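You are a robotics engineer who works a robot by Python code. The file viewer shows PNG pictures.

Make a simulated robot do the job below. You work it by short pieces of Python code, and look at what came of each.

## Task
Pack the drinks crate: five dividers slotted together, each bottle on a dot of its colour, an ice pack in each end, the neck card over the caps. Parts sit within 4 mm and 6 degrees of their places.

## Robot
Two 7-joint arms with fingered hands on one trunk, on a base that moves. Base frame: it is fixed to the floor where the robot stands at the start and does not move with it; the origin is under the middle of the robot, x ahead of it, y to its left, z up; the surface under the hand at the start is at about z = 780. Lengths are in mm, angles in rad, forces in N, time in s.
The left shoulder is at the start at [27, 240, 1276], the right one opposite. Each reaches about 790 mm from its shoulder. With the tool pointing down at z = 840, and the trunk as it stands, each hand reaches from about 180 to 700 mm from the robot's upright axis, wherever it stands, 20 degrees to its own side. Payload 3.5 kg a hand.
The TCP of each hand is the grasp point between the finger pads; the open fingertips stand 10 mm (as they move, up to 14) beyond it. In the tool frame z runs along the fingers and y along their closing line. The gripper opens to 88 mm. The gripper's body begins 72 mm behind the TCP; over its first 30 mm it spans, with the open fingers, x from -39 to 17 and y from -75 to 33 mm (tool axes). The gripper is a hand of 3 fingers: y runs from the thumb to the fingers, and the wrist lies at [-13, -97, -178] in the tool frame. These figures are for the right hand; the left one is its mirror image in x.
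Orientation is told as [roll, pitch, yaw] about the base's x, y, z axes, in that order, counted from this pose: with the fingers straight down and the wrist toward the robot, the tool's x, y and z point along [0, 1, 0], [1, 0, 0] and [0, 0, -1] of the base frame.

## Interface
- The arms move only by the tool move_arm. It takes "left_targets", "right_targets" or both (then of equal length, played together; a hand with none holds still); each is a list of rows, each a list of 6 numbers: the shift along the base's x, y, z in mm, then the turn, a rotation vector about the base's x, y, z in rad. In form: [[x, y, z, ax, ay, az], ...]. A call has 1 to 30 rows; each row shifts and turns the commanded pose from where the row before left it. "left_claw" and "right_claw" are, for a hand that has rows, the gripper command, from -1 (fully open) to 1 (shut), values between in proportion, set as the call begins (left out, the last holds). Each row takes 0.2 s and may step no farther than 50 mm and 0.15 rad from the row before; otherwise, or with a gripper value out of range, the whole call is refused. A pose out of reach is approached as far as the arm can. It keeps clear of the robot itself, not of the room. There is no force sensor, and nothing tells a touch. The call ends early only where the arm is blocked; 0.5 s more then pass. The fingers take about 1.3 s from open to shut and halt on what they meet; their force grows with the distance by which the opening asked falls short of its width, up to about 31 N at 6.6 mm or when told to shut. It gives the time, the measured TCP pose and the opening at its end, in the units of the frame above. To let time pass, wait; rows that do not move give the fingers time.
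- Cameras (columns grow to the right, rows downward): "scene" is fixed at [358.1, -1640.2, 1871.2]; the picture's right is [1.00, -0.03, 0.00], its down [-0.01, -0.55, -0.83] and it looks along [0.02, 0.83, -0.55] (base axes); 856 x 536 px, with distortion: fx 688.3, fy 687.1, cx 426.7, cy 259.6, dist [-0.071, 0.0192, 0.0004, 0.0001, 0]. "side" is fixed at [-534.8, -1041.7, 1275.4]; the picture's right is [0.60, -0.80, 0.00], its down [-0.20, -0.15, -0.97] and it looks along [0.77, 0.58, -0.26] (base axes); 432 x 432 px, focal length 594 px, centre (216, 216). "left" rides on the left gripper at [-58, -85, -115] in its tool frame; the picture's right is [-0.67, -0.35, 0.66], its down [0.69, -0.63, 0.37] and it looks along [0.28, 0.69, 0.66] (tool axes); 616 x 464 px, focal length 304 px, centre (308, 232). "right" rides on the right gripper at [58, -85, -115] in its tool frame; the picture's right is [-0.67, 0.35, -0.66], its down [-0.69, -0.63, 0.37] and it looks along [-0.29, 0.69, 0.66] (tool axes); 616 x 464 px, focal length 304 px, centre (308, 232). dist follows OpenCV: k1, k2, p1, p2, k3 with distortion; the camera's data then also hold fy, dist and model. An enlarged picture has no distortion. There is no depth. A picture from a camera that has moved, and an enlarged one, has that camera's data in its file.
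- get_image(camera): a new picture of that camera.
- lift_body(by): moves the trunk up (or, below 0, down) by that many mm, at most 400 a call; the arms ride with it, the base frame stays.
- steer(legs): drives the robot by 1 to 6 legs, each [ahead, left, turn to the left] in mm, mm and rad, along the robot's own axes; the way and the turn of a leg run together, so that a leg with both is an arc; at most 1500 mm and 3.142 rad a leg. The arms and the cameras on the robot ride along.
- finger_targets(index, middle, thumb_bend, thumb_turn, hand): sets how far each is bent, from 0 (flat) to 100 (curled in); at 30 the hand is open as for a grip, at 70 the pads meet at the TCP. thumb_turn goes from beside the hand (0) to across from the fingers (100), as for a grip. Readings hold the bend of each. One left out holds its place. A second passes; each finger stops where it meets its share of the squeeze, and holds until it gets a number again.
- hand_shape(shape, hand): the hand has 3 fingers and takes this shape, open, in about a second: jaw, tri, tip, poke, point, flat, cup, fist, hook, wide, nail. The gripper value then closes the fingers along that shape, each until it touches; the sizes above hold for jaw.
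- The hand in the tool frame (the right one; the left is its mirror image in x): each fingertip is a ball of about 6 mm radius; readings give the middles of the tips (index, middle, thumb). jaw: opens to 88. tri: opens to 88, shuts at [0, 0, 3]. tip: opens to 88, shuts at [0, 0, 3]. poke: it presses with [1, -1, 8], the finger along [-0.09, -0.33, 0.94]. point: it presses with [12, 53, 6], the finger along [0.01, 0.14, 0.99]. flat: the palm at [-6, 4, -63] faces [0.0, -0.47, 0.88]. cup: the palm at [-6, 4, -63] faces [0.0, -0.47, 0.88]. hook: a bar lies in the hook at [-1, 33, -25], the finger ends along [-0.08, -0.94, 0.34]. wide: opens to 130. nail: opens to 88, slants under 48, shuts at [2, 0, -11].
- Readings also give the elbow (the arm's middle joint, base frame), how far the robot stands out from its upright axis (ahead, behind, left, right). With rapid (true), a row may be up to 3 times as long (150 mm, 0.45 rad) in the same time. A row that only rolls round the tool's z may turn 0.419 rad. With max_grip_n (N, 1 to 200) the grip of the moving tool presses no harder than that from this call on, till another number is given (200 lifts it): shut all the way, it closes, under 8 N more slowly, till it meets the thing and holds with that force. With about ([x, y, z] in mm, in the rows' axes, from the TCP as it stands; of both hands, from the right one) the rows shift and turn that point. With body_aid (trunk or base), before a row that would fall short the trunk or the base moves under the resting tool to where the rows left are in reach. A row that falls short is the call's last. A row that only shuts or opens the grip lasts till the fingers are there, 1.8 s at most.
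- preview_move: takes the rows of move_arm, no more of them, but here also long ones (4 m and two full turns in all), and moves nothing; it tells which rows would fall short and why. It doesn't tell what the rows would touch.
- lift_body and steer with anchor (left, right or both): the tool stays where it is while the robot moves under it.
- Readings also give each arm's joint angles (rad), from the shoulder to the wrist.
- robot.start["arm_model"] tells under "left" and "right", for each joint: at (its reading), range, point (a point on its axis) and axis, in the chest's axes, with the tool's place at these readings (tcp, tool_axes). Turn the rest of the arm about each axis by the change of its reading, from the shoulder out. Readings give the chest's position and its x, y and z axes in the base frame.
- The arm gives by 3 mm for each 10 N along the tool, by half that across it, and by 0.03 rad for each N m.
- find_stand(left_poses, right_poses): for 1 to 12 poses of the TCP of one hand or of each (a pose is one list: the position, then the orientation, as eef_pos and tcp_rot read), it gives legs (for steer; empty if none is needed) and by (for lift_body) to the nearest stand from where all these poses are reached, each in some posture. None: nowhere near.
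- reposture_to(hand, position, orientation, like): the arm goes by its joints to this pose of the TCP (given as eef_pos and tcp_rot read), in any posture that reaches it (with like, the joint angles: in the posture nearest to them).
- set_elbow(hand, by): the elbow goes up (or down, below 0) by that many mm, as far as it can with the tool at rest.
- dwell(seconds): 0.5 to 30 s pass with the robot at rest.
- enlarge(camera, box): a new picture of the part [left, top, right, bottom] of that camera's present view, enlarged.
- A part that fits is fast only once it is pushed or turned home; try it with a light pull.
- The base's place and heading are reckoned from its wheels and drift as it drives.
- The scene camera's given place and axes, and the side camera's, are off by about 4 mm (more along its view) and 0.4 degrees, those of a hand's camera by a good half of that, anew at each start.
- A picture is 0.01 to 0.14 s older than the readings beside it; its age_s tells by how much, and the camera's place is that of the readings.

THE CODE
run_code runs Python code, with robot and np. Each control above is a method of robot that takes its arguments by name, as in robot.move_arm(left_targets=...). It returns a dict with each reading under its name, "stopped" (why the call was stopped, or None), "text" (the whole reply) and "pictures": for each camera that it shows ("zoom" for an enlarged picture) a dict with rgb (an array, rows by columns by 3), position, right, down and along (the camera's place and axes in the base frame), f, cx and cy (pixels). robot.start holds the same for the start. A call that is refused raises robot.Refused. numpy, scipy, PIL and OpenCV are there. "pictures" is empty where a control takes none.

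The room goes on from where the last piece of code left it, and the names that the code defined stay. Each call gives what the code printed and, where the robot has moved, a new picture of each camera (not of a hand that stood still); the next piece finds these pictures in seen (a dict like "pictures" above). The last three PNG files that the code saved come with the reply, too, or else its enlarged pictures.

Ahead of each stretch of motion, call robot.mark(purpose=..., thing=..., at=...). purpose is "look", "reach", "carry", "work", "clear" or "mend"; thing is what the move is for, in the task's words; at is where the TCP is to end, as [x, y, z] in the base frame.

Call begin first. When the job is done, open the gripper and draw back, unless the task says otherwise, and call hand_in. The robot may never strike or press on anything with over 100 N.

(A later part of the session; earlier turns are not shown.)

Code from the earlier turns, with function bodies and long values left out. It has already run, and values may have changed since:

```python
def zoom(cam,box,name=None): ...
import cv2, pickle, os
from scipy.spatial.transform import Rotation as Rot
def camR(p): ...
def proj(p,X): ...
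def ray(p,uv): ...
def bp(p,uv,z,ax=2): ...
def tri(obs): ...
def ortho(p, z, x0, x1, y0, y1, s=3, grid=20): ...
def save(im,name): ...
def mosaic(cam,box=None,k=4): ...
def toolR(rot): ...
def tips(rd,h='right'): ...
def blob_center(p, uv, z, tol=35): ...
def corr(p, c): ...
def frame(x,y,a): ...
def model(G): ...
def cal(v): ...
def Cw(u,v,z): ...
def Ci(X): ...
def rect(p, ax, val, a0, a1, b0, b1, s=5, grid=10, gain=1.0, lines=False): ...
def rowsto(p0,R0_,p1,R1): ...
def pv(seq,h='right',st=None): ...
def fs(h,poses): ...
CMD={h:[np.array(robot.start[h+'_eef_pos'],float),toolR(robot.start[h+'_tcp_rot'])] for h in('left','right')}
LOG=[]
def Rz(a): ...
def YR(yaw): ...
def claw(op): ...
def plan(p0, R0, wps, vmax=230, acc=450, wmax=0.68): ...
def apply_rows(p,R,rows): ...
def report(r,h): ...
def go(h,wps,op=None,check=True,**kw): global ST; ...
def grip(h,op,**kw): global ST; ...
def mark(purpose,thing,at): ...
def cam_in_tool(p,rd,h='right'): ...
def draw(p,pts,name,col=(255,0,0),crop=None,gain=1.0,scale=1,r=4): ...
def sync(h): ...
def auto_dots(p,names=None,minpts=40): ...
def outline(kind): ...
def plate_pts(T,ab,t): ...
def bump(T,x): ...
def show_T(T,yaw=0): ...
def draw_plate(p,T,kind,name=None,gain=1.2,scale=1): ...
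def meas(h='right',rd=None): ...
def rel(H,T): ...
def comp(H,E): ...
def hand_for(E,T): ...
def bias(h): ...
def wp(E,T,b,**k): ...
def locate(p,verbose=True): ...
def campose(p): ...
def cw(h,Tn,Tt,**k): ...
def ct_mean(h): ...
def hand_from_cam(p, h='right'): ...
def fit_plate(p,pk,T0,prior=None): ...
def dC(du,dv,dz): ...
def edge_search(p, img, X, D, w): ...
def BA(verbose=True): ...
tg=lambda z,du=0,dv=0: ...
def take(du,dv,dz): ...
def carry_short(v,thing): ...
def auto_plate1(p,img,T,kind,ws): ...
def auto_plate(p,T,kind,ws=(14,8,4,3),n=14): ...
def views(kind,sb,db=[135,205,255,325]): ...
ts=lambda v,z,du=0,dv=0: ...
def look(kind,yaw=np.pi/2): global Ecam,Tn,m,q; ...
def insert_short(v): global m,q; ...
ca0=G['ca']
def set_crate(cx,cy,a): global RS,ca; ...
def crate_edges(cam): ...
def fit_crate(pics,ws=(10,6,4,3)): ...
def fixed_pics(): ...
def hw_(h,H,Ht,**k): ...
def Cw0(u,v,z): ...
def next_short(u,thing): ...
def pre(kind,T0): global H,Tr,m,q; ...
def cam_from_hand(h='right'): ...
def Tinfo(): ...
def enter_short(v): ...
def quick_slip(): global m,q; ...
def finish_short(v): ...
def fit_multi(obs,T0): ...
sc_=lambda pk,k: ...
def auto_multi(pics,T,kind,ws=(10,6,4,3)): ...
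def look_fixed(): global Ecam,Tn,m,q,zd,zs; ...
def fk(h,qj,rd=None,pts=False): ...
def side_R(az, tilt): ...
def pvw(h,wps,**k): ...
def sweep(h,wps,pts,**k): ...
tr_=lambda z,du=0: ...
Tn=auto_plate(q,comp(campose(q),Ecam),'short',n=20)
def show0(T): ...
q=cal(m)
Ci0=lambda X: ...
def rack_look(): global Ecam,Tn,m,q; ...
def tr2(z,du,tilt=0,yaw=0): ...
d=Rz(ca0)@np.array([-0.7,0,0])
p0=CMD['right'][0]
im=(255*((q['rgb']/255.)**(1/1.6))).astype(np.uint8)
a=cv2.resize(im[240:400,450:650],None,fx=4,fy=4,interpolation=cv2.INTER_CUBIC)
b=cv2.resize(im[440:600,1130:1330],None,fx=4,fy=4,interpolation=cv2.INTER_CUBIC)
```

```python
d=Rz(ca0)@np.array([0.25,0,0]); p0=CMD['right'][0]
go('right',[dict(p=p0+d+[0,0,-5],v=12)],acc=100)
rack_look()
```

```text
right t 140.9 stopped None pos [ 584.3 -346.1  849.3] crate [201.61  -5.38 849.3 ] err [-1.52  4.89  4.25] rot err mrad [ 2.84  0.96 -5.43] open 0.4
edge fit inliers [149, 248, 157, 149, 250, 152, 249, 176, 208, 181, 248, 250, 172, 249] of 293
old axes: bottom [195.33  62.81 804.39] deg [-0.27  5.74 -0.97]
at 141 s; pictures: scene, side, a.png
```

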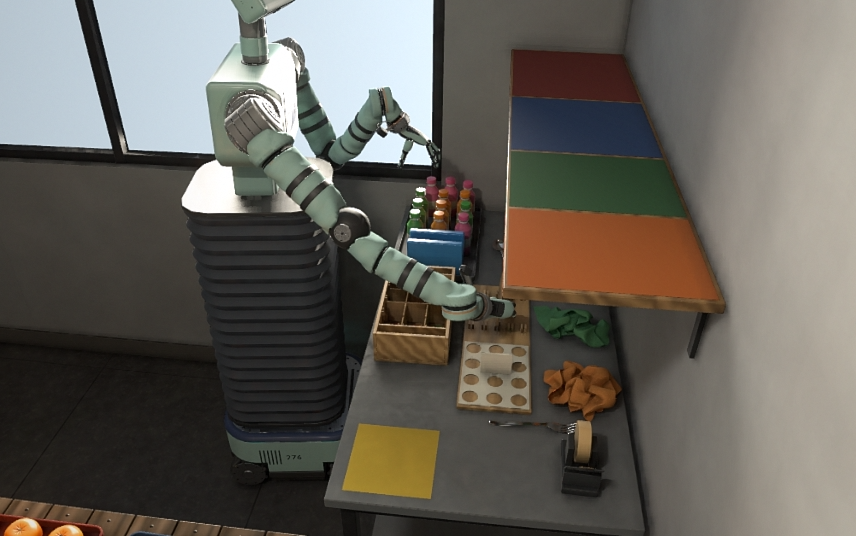

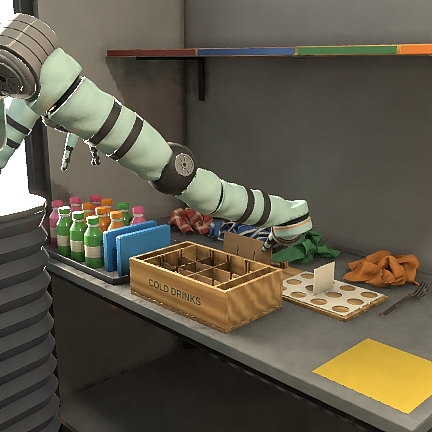

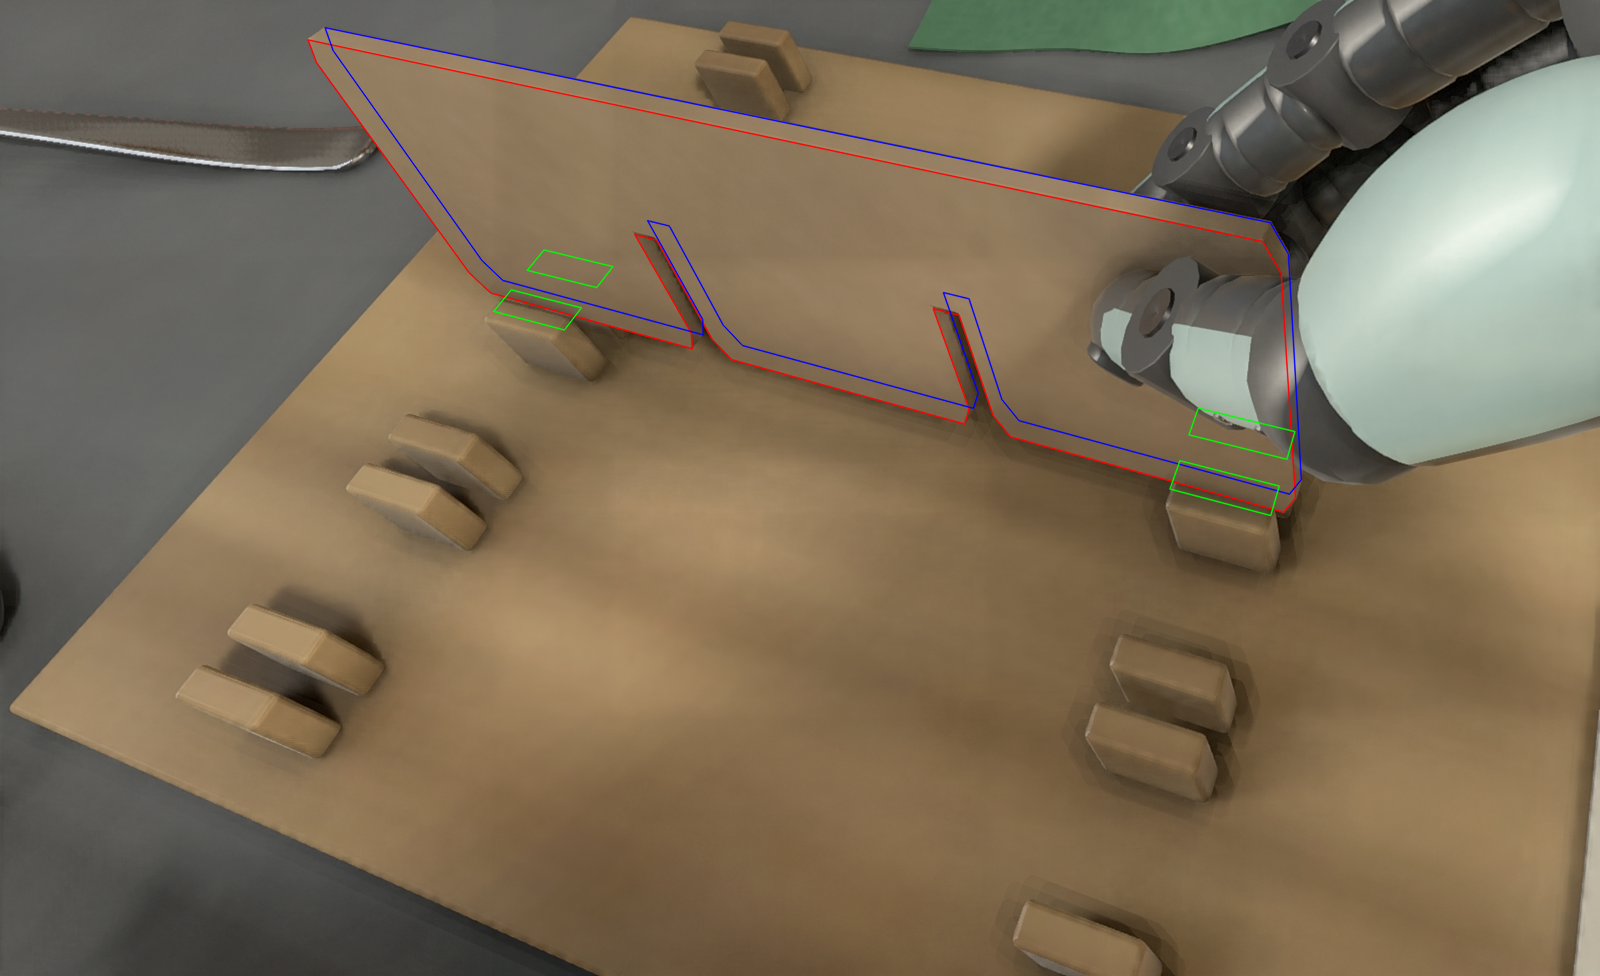

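```python
im=(255*((q['rgb']/255.)**(1/1.6))).astype(np.uint8)
a=cv2.resize(im[240:400,450:650],None,fx=4,fy=4,interpolation=cv2.INTER_CUBIC); b=cv2.resize(im[440:600,1130:1330],None,fx=4,fy=4,interpolation=cv2.INTER_CUBIC)
save(np.hstack([a,b]),'a.png')
z1=zoom('side',[215,185,335,305]); save(cv2.resize(z1['rgb'],None,fx=2,fy=2,interpolation=cv2.INTER_CUBIC),'b.png')
z2=zoom('scene',[410,265,553,355]); save(cv2.resize(z2['rgb'],None,fx=1.5,fy=1.5,interpolation=cv2.INTER_CUBIC),'c.png')
for l in LOG[-5:]:
    print(l['time'],l['right_fingertips'],l['right_opening'],l['right_joint angles'])
```

```text
131.9 [[4.7, 2.3, 3.0], [-9.6, 4.2, 2.5], [1.5, -6.8, 2.1]] 0.0 [0.623, 0.485, 0.14, 0.611, 1.583, -1.054, 0.112]
136.3 [[4.7, 2.3, 3.0], [-9.6, 4.2, 2.5], [-0.3, -6.6, 1.4]] 0.0 [0.742, 0.492, 0.211, 0.353, 1.679, -1.105, -0.157]
139.1 [[4.7, 4.4, 4.2], [-9.0, 4.2, 1.8], [0.4, -7.4, 3.1]] 0.0 [0.785, 0.497, 0.237, 0.244, 1.696, -1.086, -0.244]
140.1 [[4.7, 4.4, 4.2], [-9.0, 4.2, 1.8], [-0.4, -6.5, 2.7]] 0.0 [0.677, 0.482, 0.213, 0.475, 1.651, -1.11, -0.082]
140.9 [[6.7, 4.8, 4.1], [-9.0, 4.2, 1.8], [1.5, -5.6, 1.4]] 0.4 [0.696, 0.482, 0.222, 0.433, 1.658, -1.103, -0.117]
at 141 s; pictures: a.png, b.png, c.png
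```

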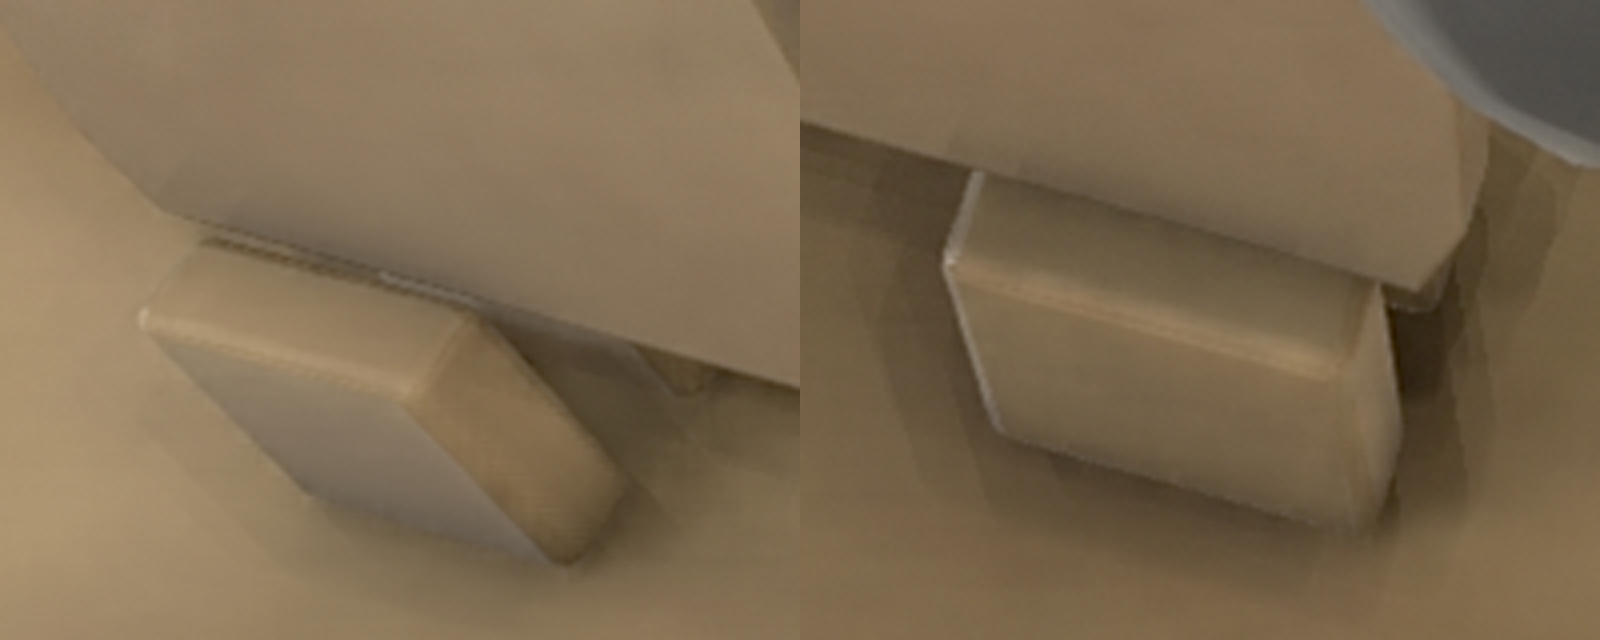

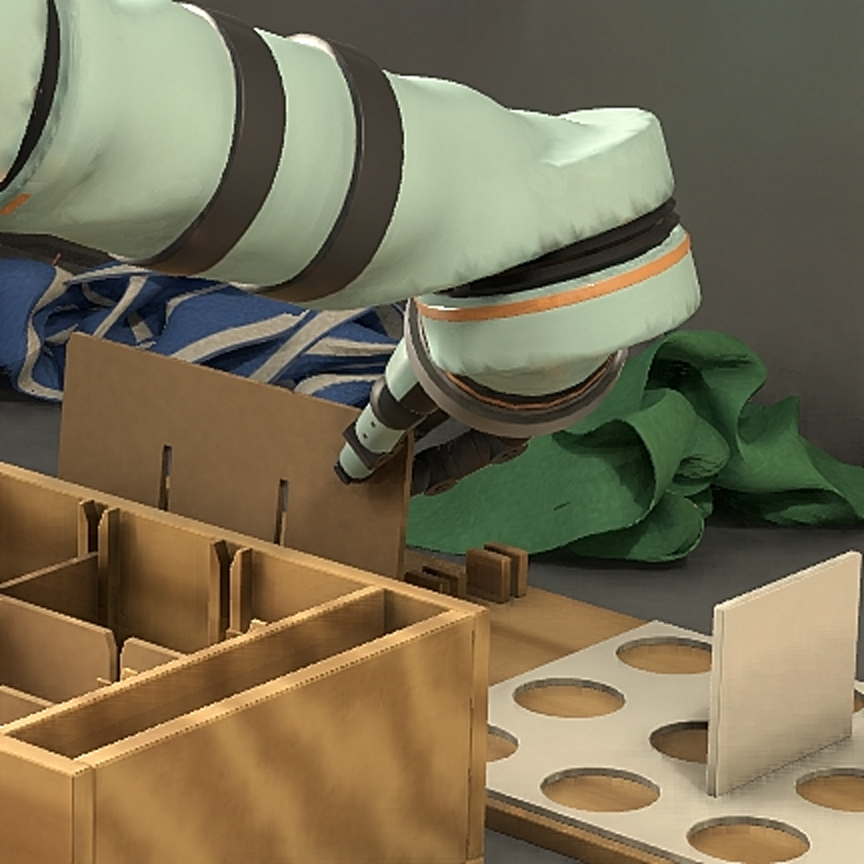

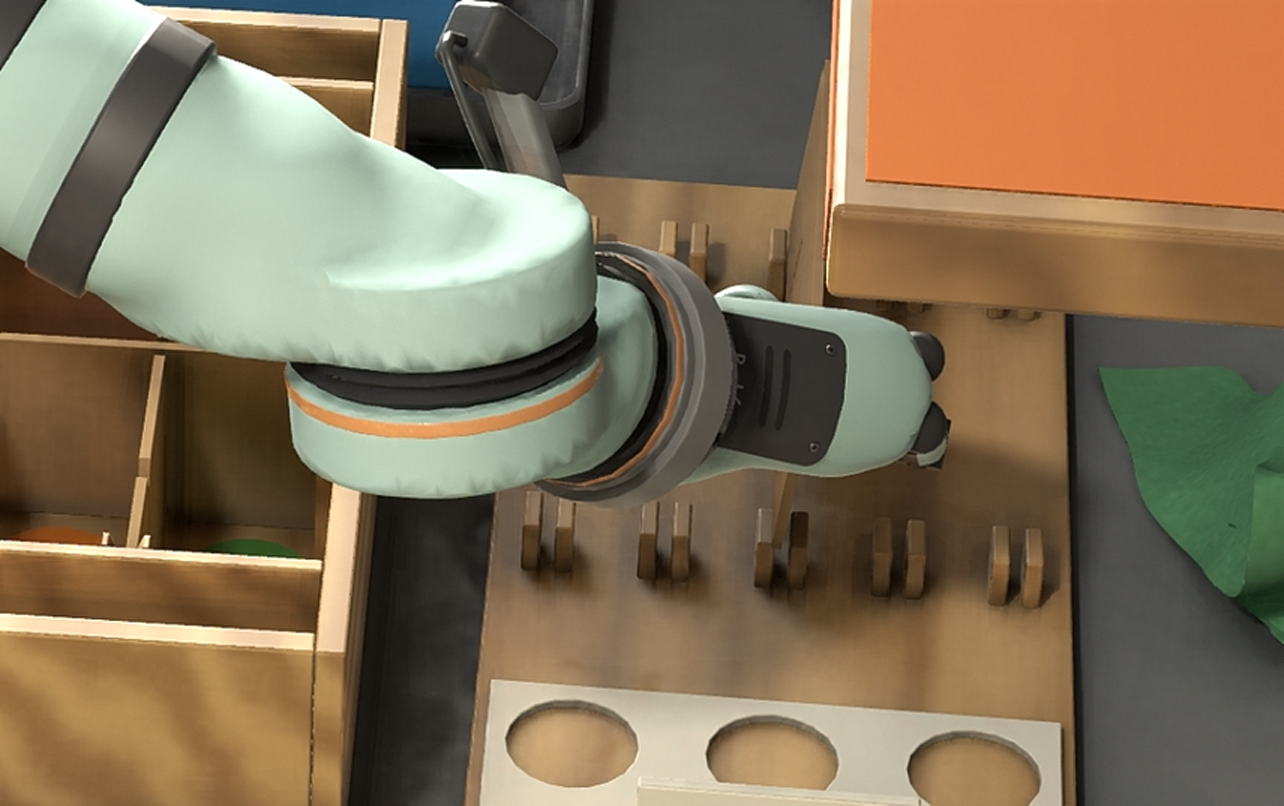

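```python
d=Rz(ca0)@np.array([0.7,0,0]); p0=CMD['right'][0]
go('right',[dict(p=p0+d+[0,0,5.5],v=12)],acc=100)
def close_look():
    rack_look()
    im=(255*((q['rgb']/255.)**(1/1.6))).astype(np.uint8)
    a=cv2.resize(im[240:400,450:650],None,fx=3,fy=3,interpolation=cv2.INTER_CUBIC); b=cv2.resize(im[440:600,1130:1330],None,fx=3,fy=3,interpolation=cv2.INTER_CUBIC)
    z2=zoom('scene',[410,265,553,355]); c=cv2.resize(z2['rgb'][300:420,470:570],None,fx=4,fy=4,interpolation=cv2.INTER_CUBIC); c=(255*((c/255.)**(1/1.5))).astype(np.uint8)
    save(np.hstack([a,b,c]),'b.png')
close_look()
```

```text
right t 141.9 stopped None pos [ 584.2 -346.2  852.3] crate [201.52  -5.49 852.3 ] err [-2.32  4.89  1.75] rot err mrad [ 3.57  4.9  -4.44] open 0.4
edge fit inliers [263, 262, 262, 259, 262, 261, 261, 167, 210, 176, 261, 259, 174, 260] of 293
old axes: bottom [194.25  65.74 809.27] deg [ 1.69  6.76 -0.47]
at 142 s; pictures: scene, right, side, a.png, b.png
```

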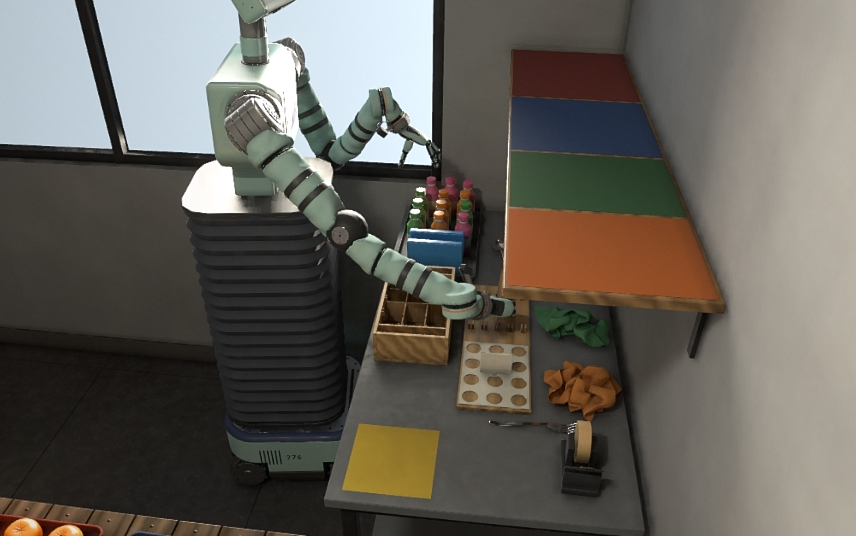

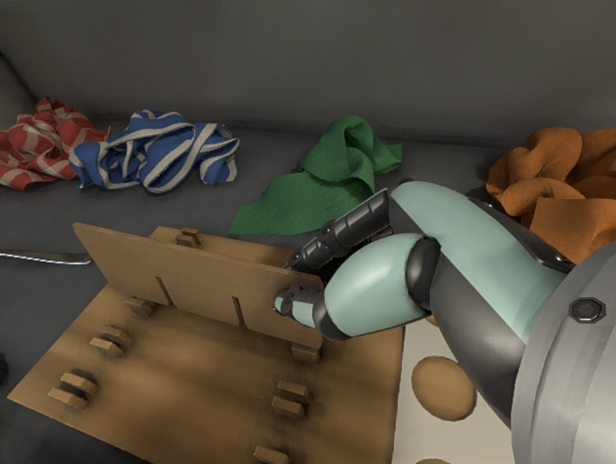

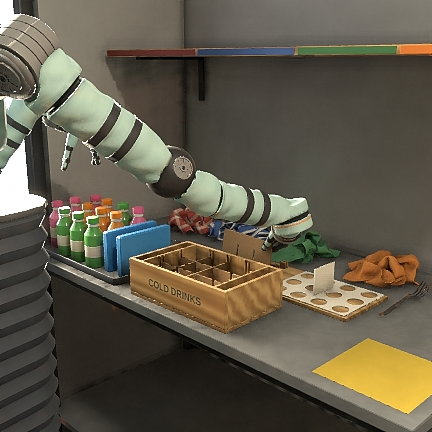

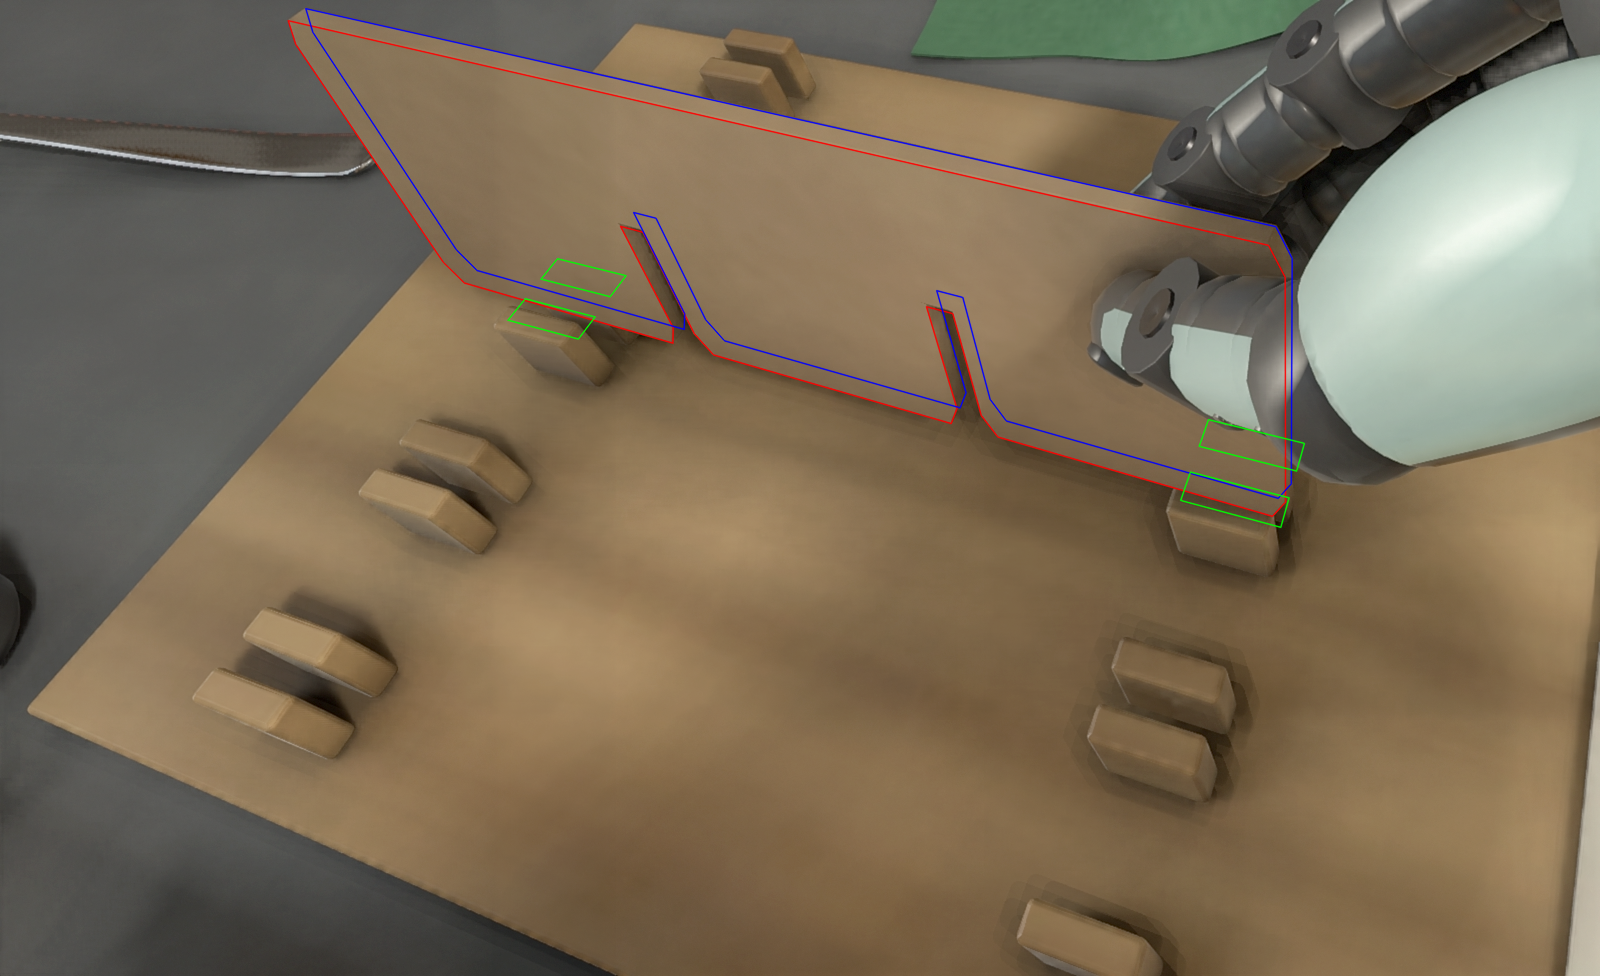

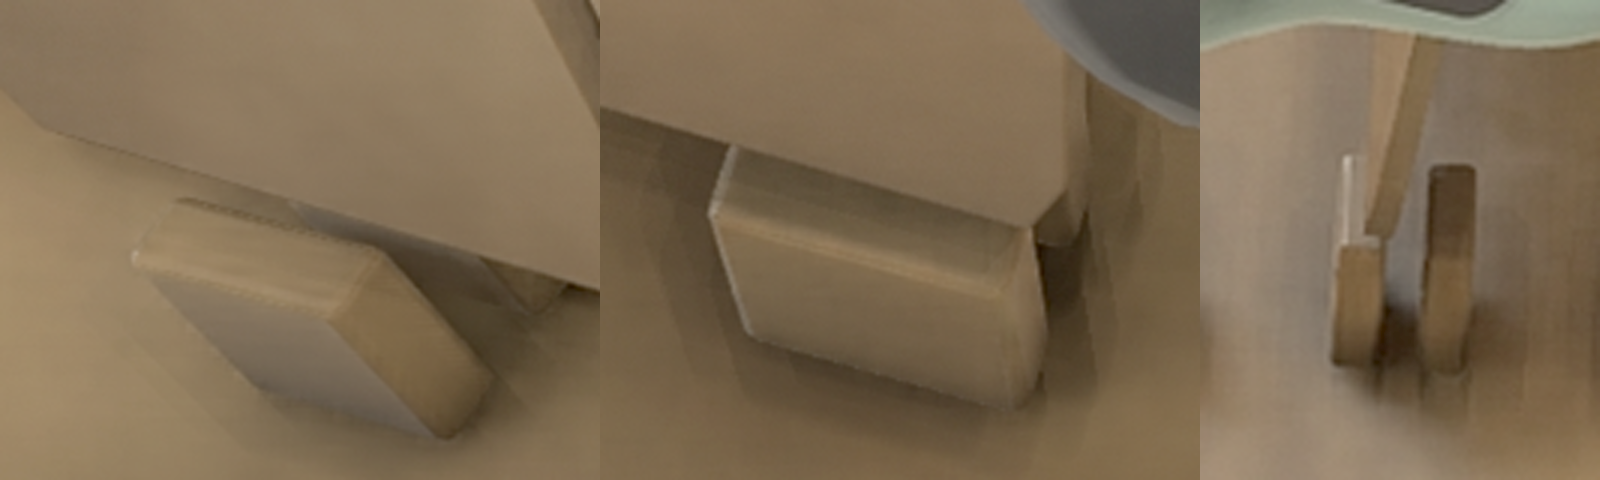

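```python
def gap_from(q,quads):
    # quads: holder 2 far/near at the left end, far/near at the right end
    c=lambda z:np.array([np.mean([Ci0(bp(q,x,z)) for x in pts],0) for pts in quads])
    from scipy.optimize import brentq
    z=brentq(lambda z:c(z)[:2,1].mean()-c(z)[2:,1].mean()-130,790,820); C=c(z)
    print('block tops z %.1f'%z,'gap 3 left',(C[:2].mean(0)+[32,0,0]).round(2),'right',(C[2:].mean(0)+[32,0,0]).round(2)); return z,C[:2].mean(0)+[32,0,0],C[2:].mean(0)+[32,0,0]
zb,gl,gr=gap_from(q,([(420,419),(491,439),(472,463),(400,442)],[(378,469),(451,490),(432,515),(358,493)],[(1124,638),(1227,666),(1216,697),(1112,667)],[(1100,705),(1207,736),(1196,769),(1088,736)]))
print(Ci0(plate_pts(Tn,[(65,0),(-65,0)],0)))
```

```text
block tops z 804.1 gap 3 left [196.97 128.82 804.13] right [196.61  -1.18 804.13]
[[194.9  130.71 811.15]
 [193.6    0.77 807.39]]
at 142 s; pictures: none, as the robot has not moved
```

```python
def tr3(z,u,tilt=0,yaw=0,roll=0,v=63.8): return [Cw0(u,v,z),Rz(ca0)@Rot.from_rotvec(np.radians([roll,tilt,yaw])).as_matrix()]
go('right',[cw('right',Tn,tr3(807.6,196.6,3.5,-0.15,1.6,65),v=12)],acc=100,wmax=0.15)
close_look()
```

```text
Traceback (most recent call last):
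  File "code83", line 2, in <module>
    go('right',[cw('right',Tn,tr3(807.6,196.6,3.5,-0.15,1.6,65),v=12)],acc=100,wmax=0.15)
    ~~^^^^^^^^^^^^^^^^^^^^^^^^^^^^^^^^^^^^^^^^^^^^^^^^^^^^^^^^^^^^^^^^^^^^^^^^^^^^^^^^^^^
  File "code11", line 49, in go
    assert len(rows)<=30,len(rows)
           ^^^^^^^^^^^^^
AssertionError: 37
at 142 s; pictures: none, as the robot has not moved
```

```python
go('right',[cw('right',Tn,tr3(807.6,196.6,3.5,-0.15,1.6,65),v=20)],acc=100)
close_look()
```

```text
right t 143.4 stopped None pos [ 585.8 -346.7  851.3] crate [203.17  -5.8  851.3 ] err [-0.95  5.07  1.94] rot err mrad [ 8.65  4.99 -2.41] open 0.0
edge fit inliers [263, 262, 262, 262, 184, 262, 261, 179, 210, 194, 263, 260, 174, 262] of 293
old axes: bottom [196.3   63.5  805.39] deg [ 0.46  3.61 -0.03]
at 143 s; pictures: scene, right, side, a.png, b.png
```

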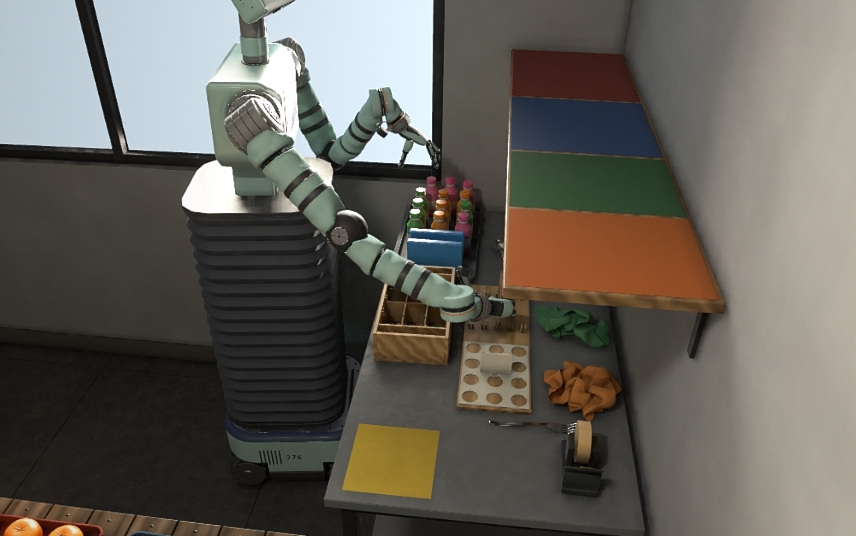

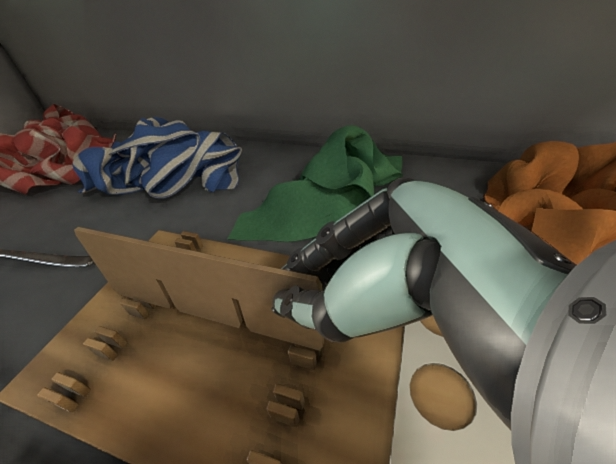

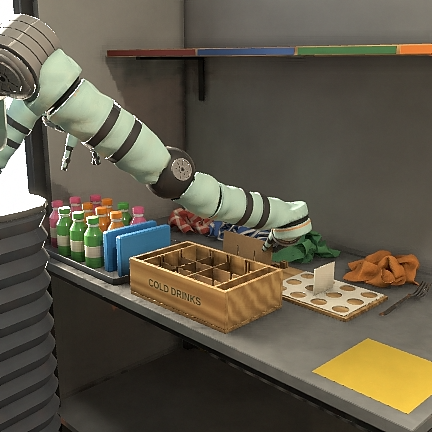

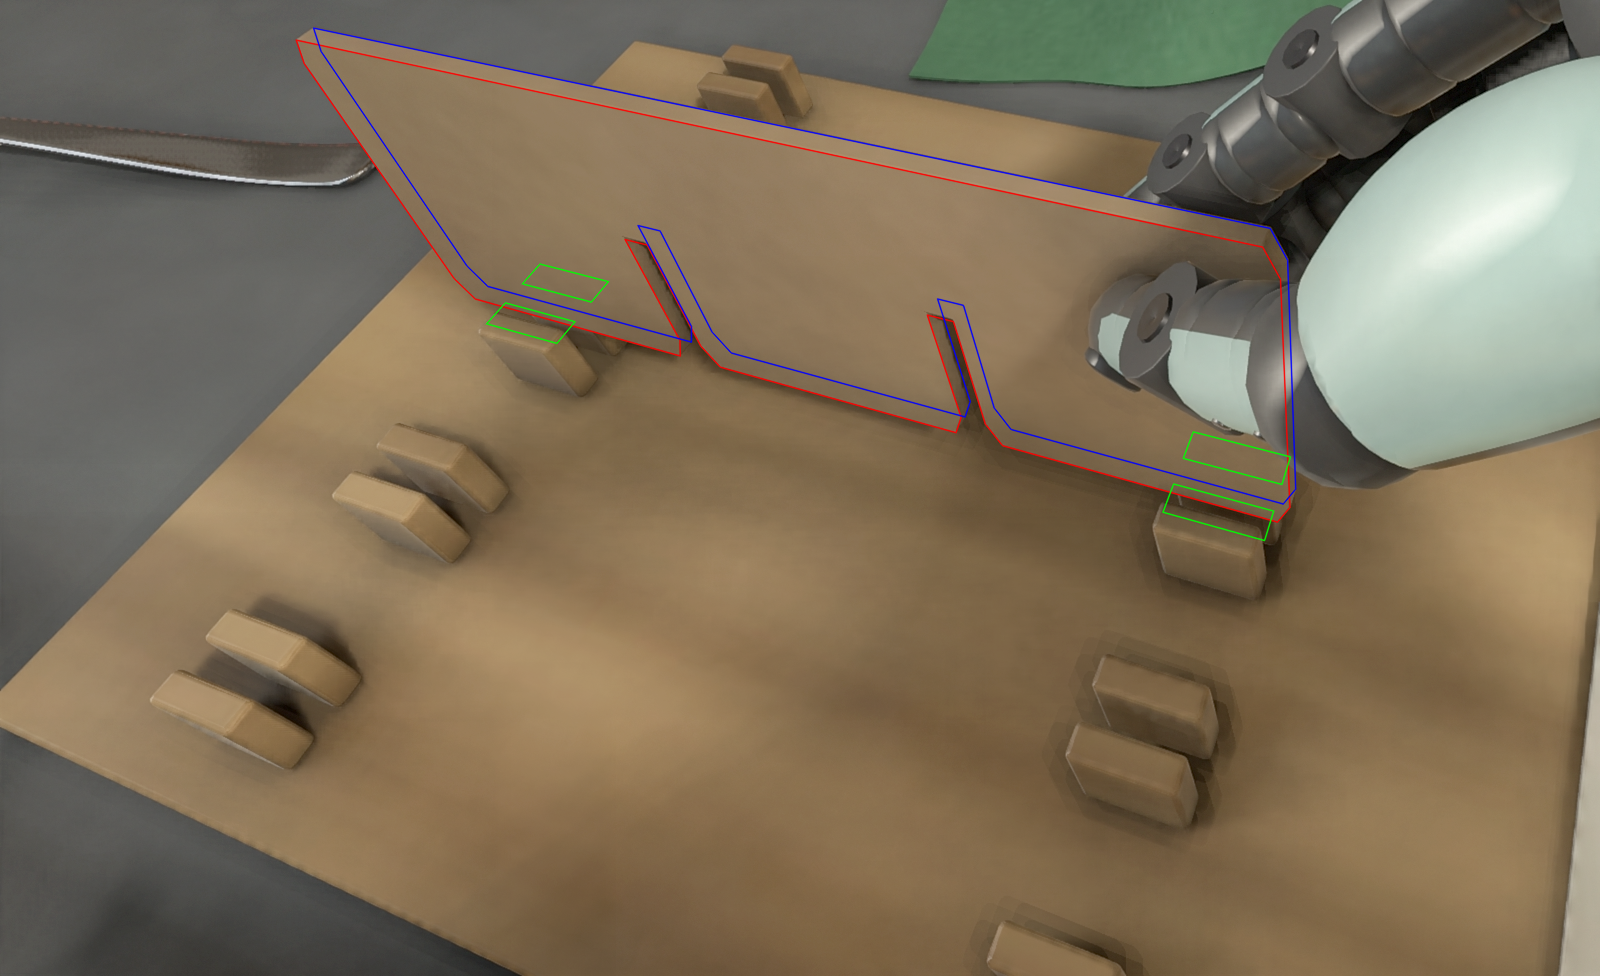

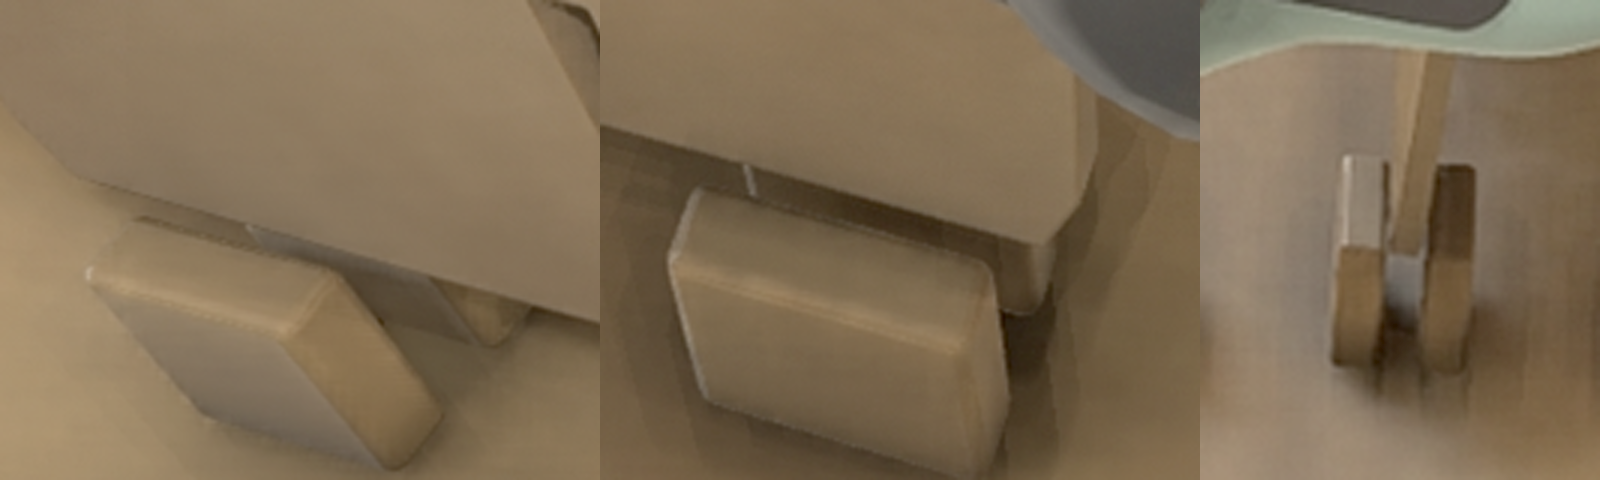

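```python
p0=CMD['right'][0]
go('right',[dict(p=p0+[0,0,-4.5],v=10)],acc=80)
close_look()
```

```text
right t 144.2 stopped None pos [ 585.9 -346.2  849. ] crate [203.21  -5.29 849.  ] err [-0.85  5.57  4.14] rot err mrad [ 8.92  0.88 -1.43] open 0.3
edge fit inliers [260, 260, 261, 256, 259, 261, 258, 177, 209, 149, 257, 260, 179, 261] of 293
old axes: bottom [195.5   63.62 805.42] deg [ 0.09  4.99 -0.01]
at 144 s; pictures: scene, side, a.png, b.png
```

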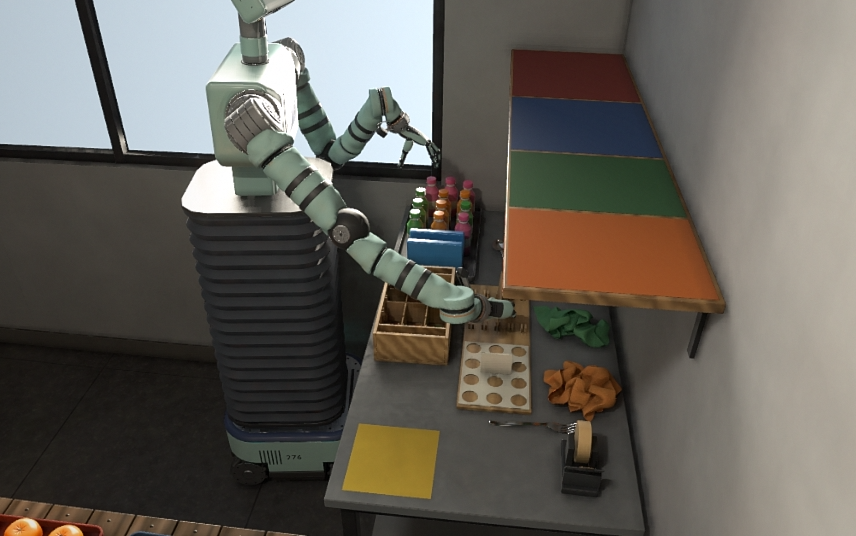

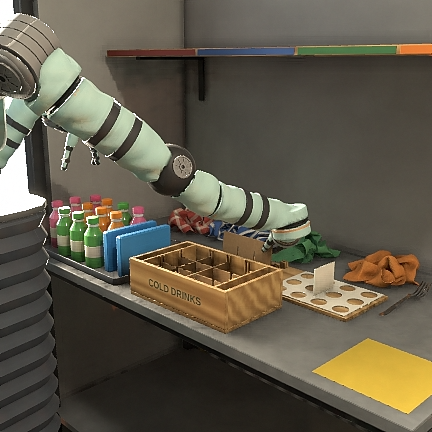

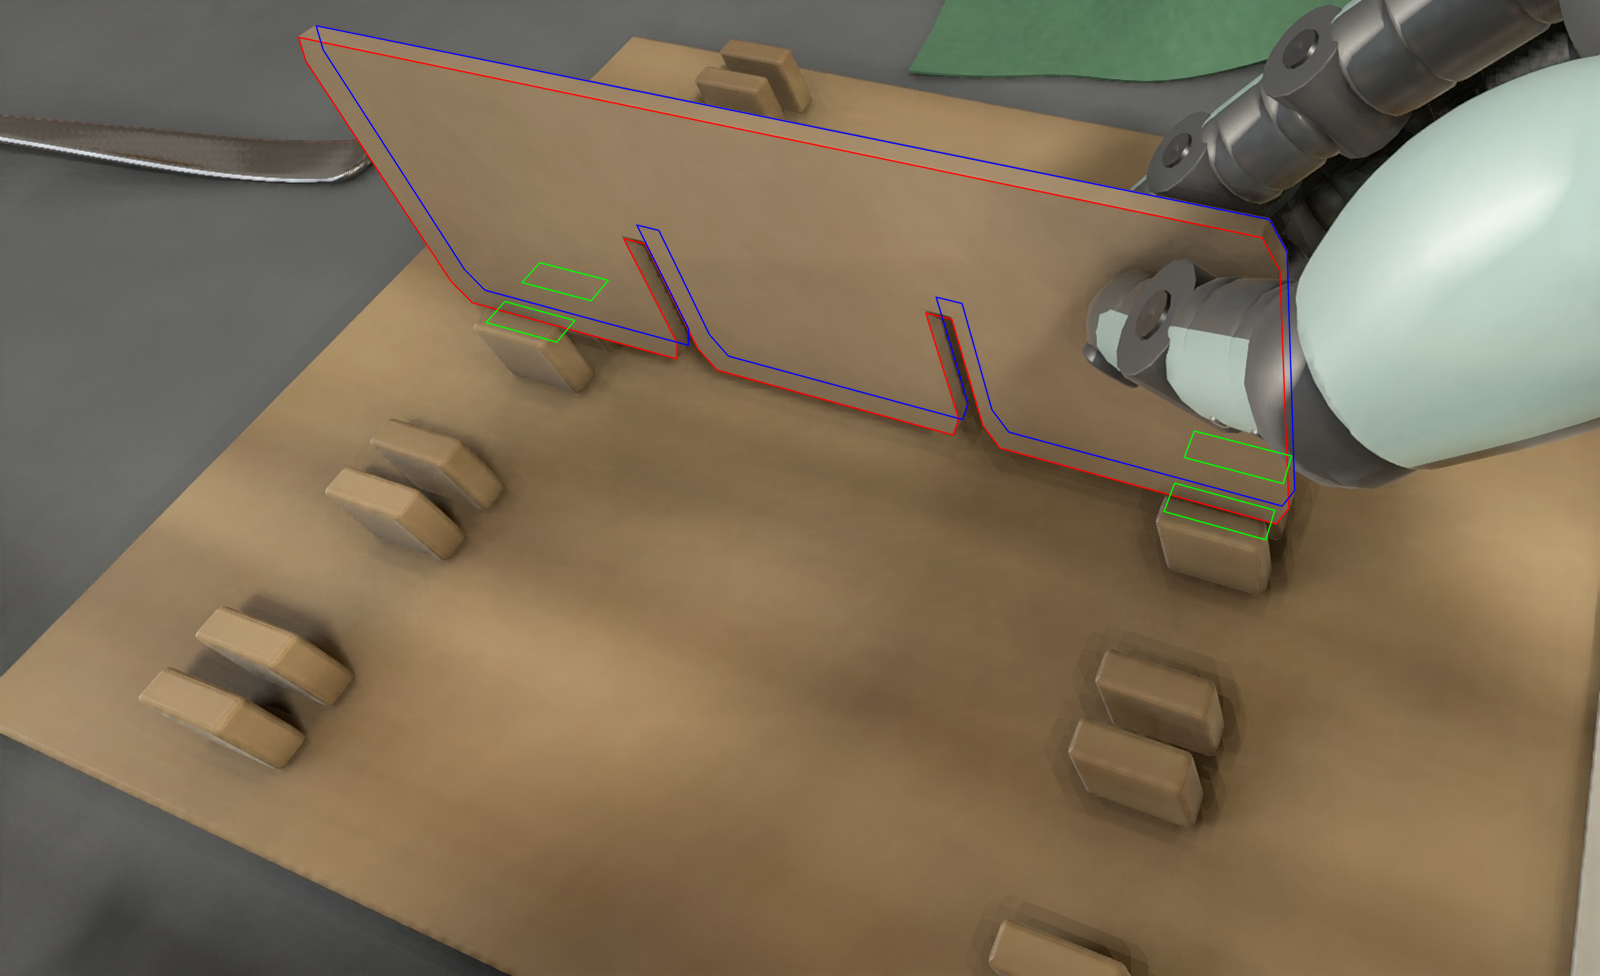

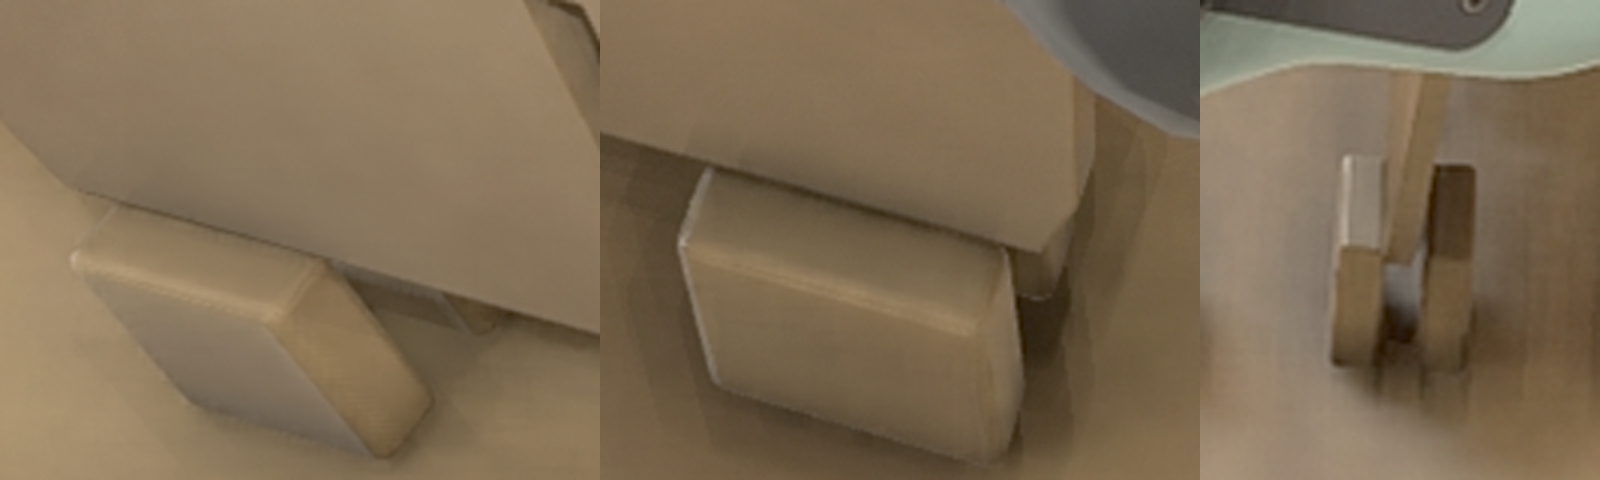

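```python
c=Ci0(Tn[0])
go('right',[cw('right',Tn,tr3(c[2]-0.3,c[0]+1.4,3.0,-0.25,0.1,c[1]),v=15,r=0.3),cw('right',Tn,tr3(c[2]-3,c[0]+1.4,3.0,-0.25,0.1,c[1]),v=8)],acc=80)
close_look()
```

```text
right t 146.0 stopped None pos [ 588.2 -346.8  847.1] crate [205.56  -5.61 847.1 ] err [1.71 4.96 5.04] rot err mrad [ 3.98 -1.64  0.01] open 0.7
edge fit inliers [256, 256, 256, 168, 256, 256, 256, 181, 181, 167, 118, 256, 163, 254] of 293
old axes: bottom [196.83  62.98 805.06] deg [-0.29  7.64 -0.76]
at 146 s; pictures: scene, side, a.png, b.png
```

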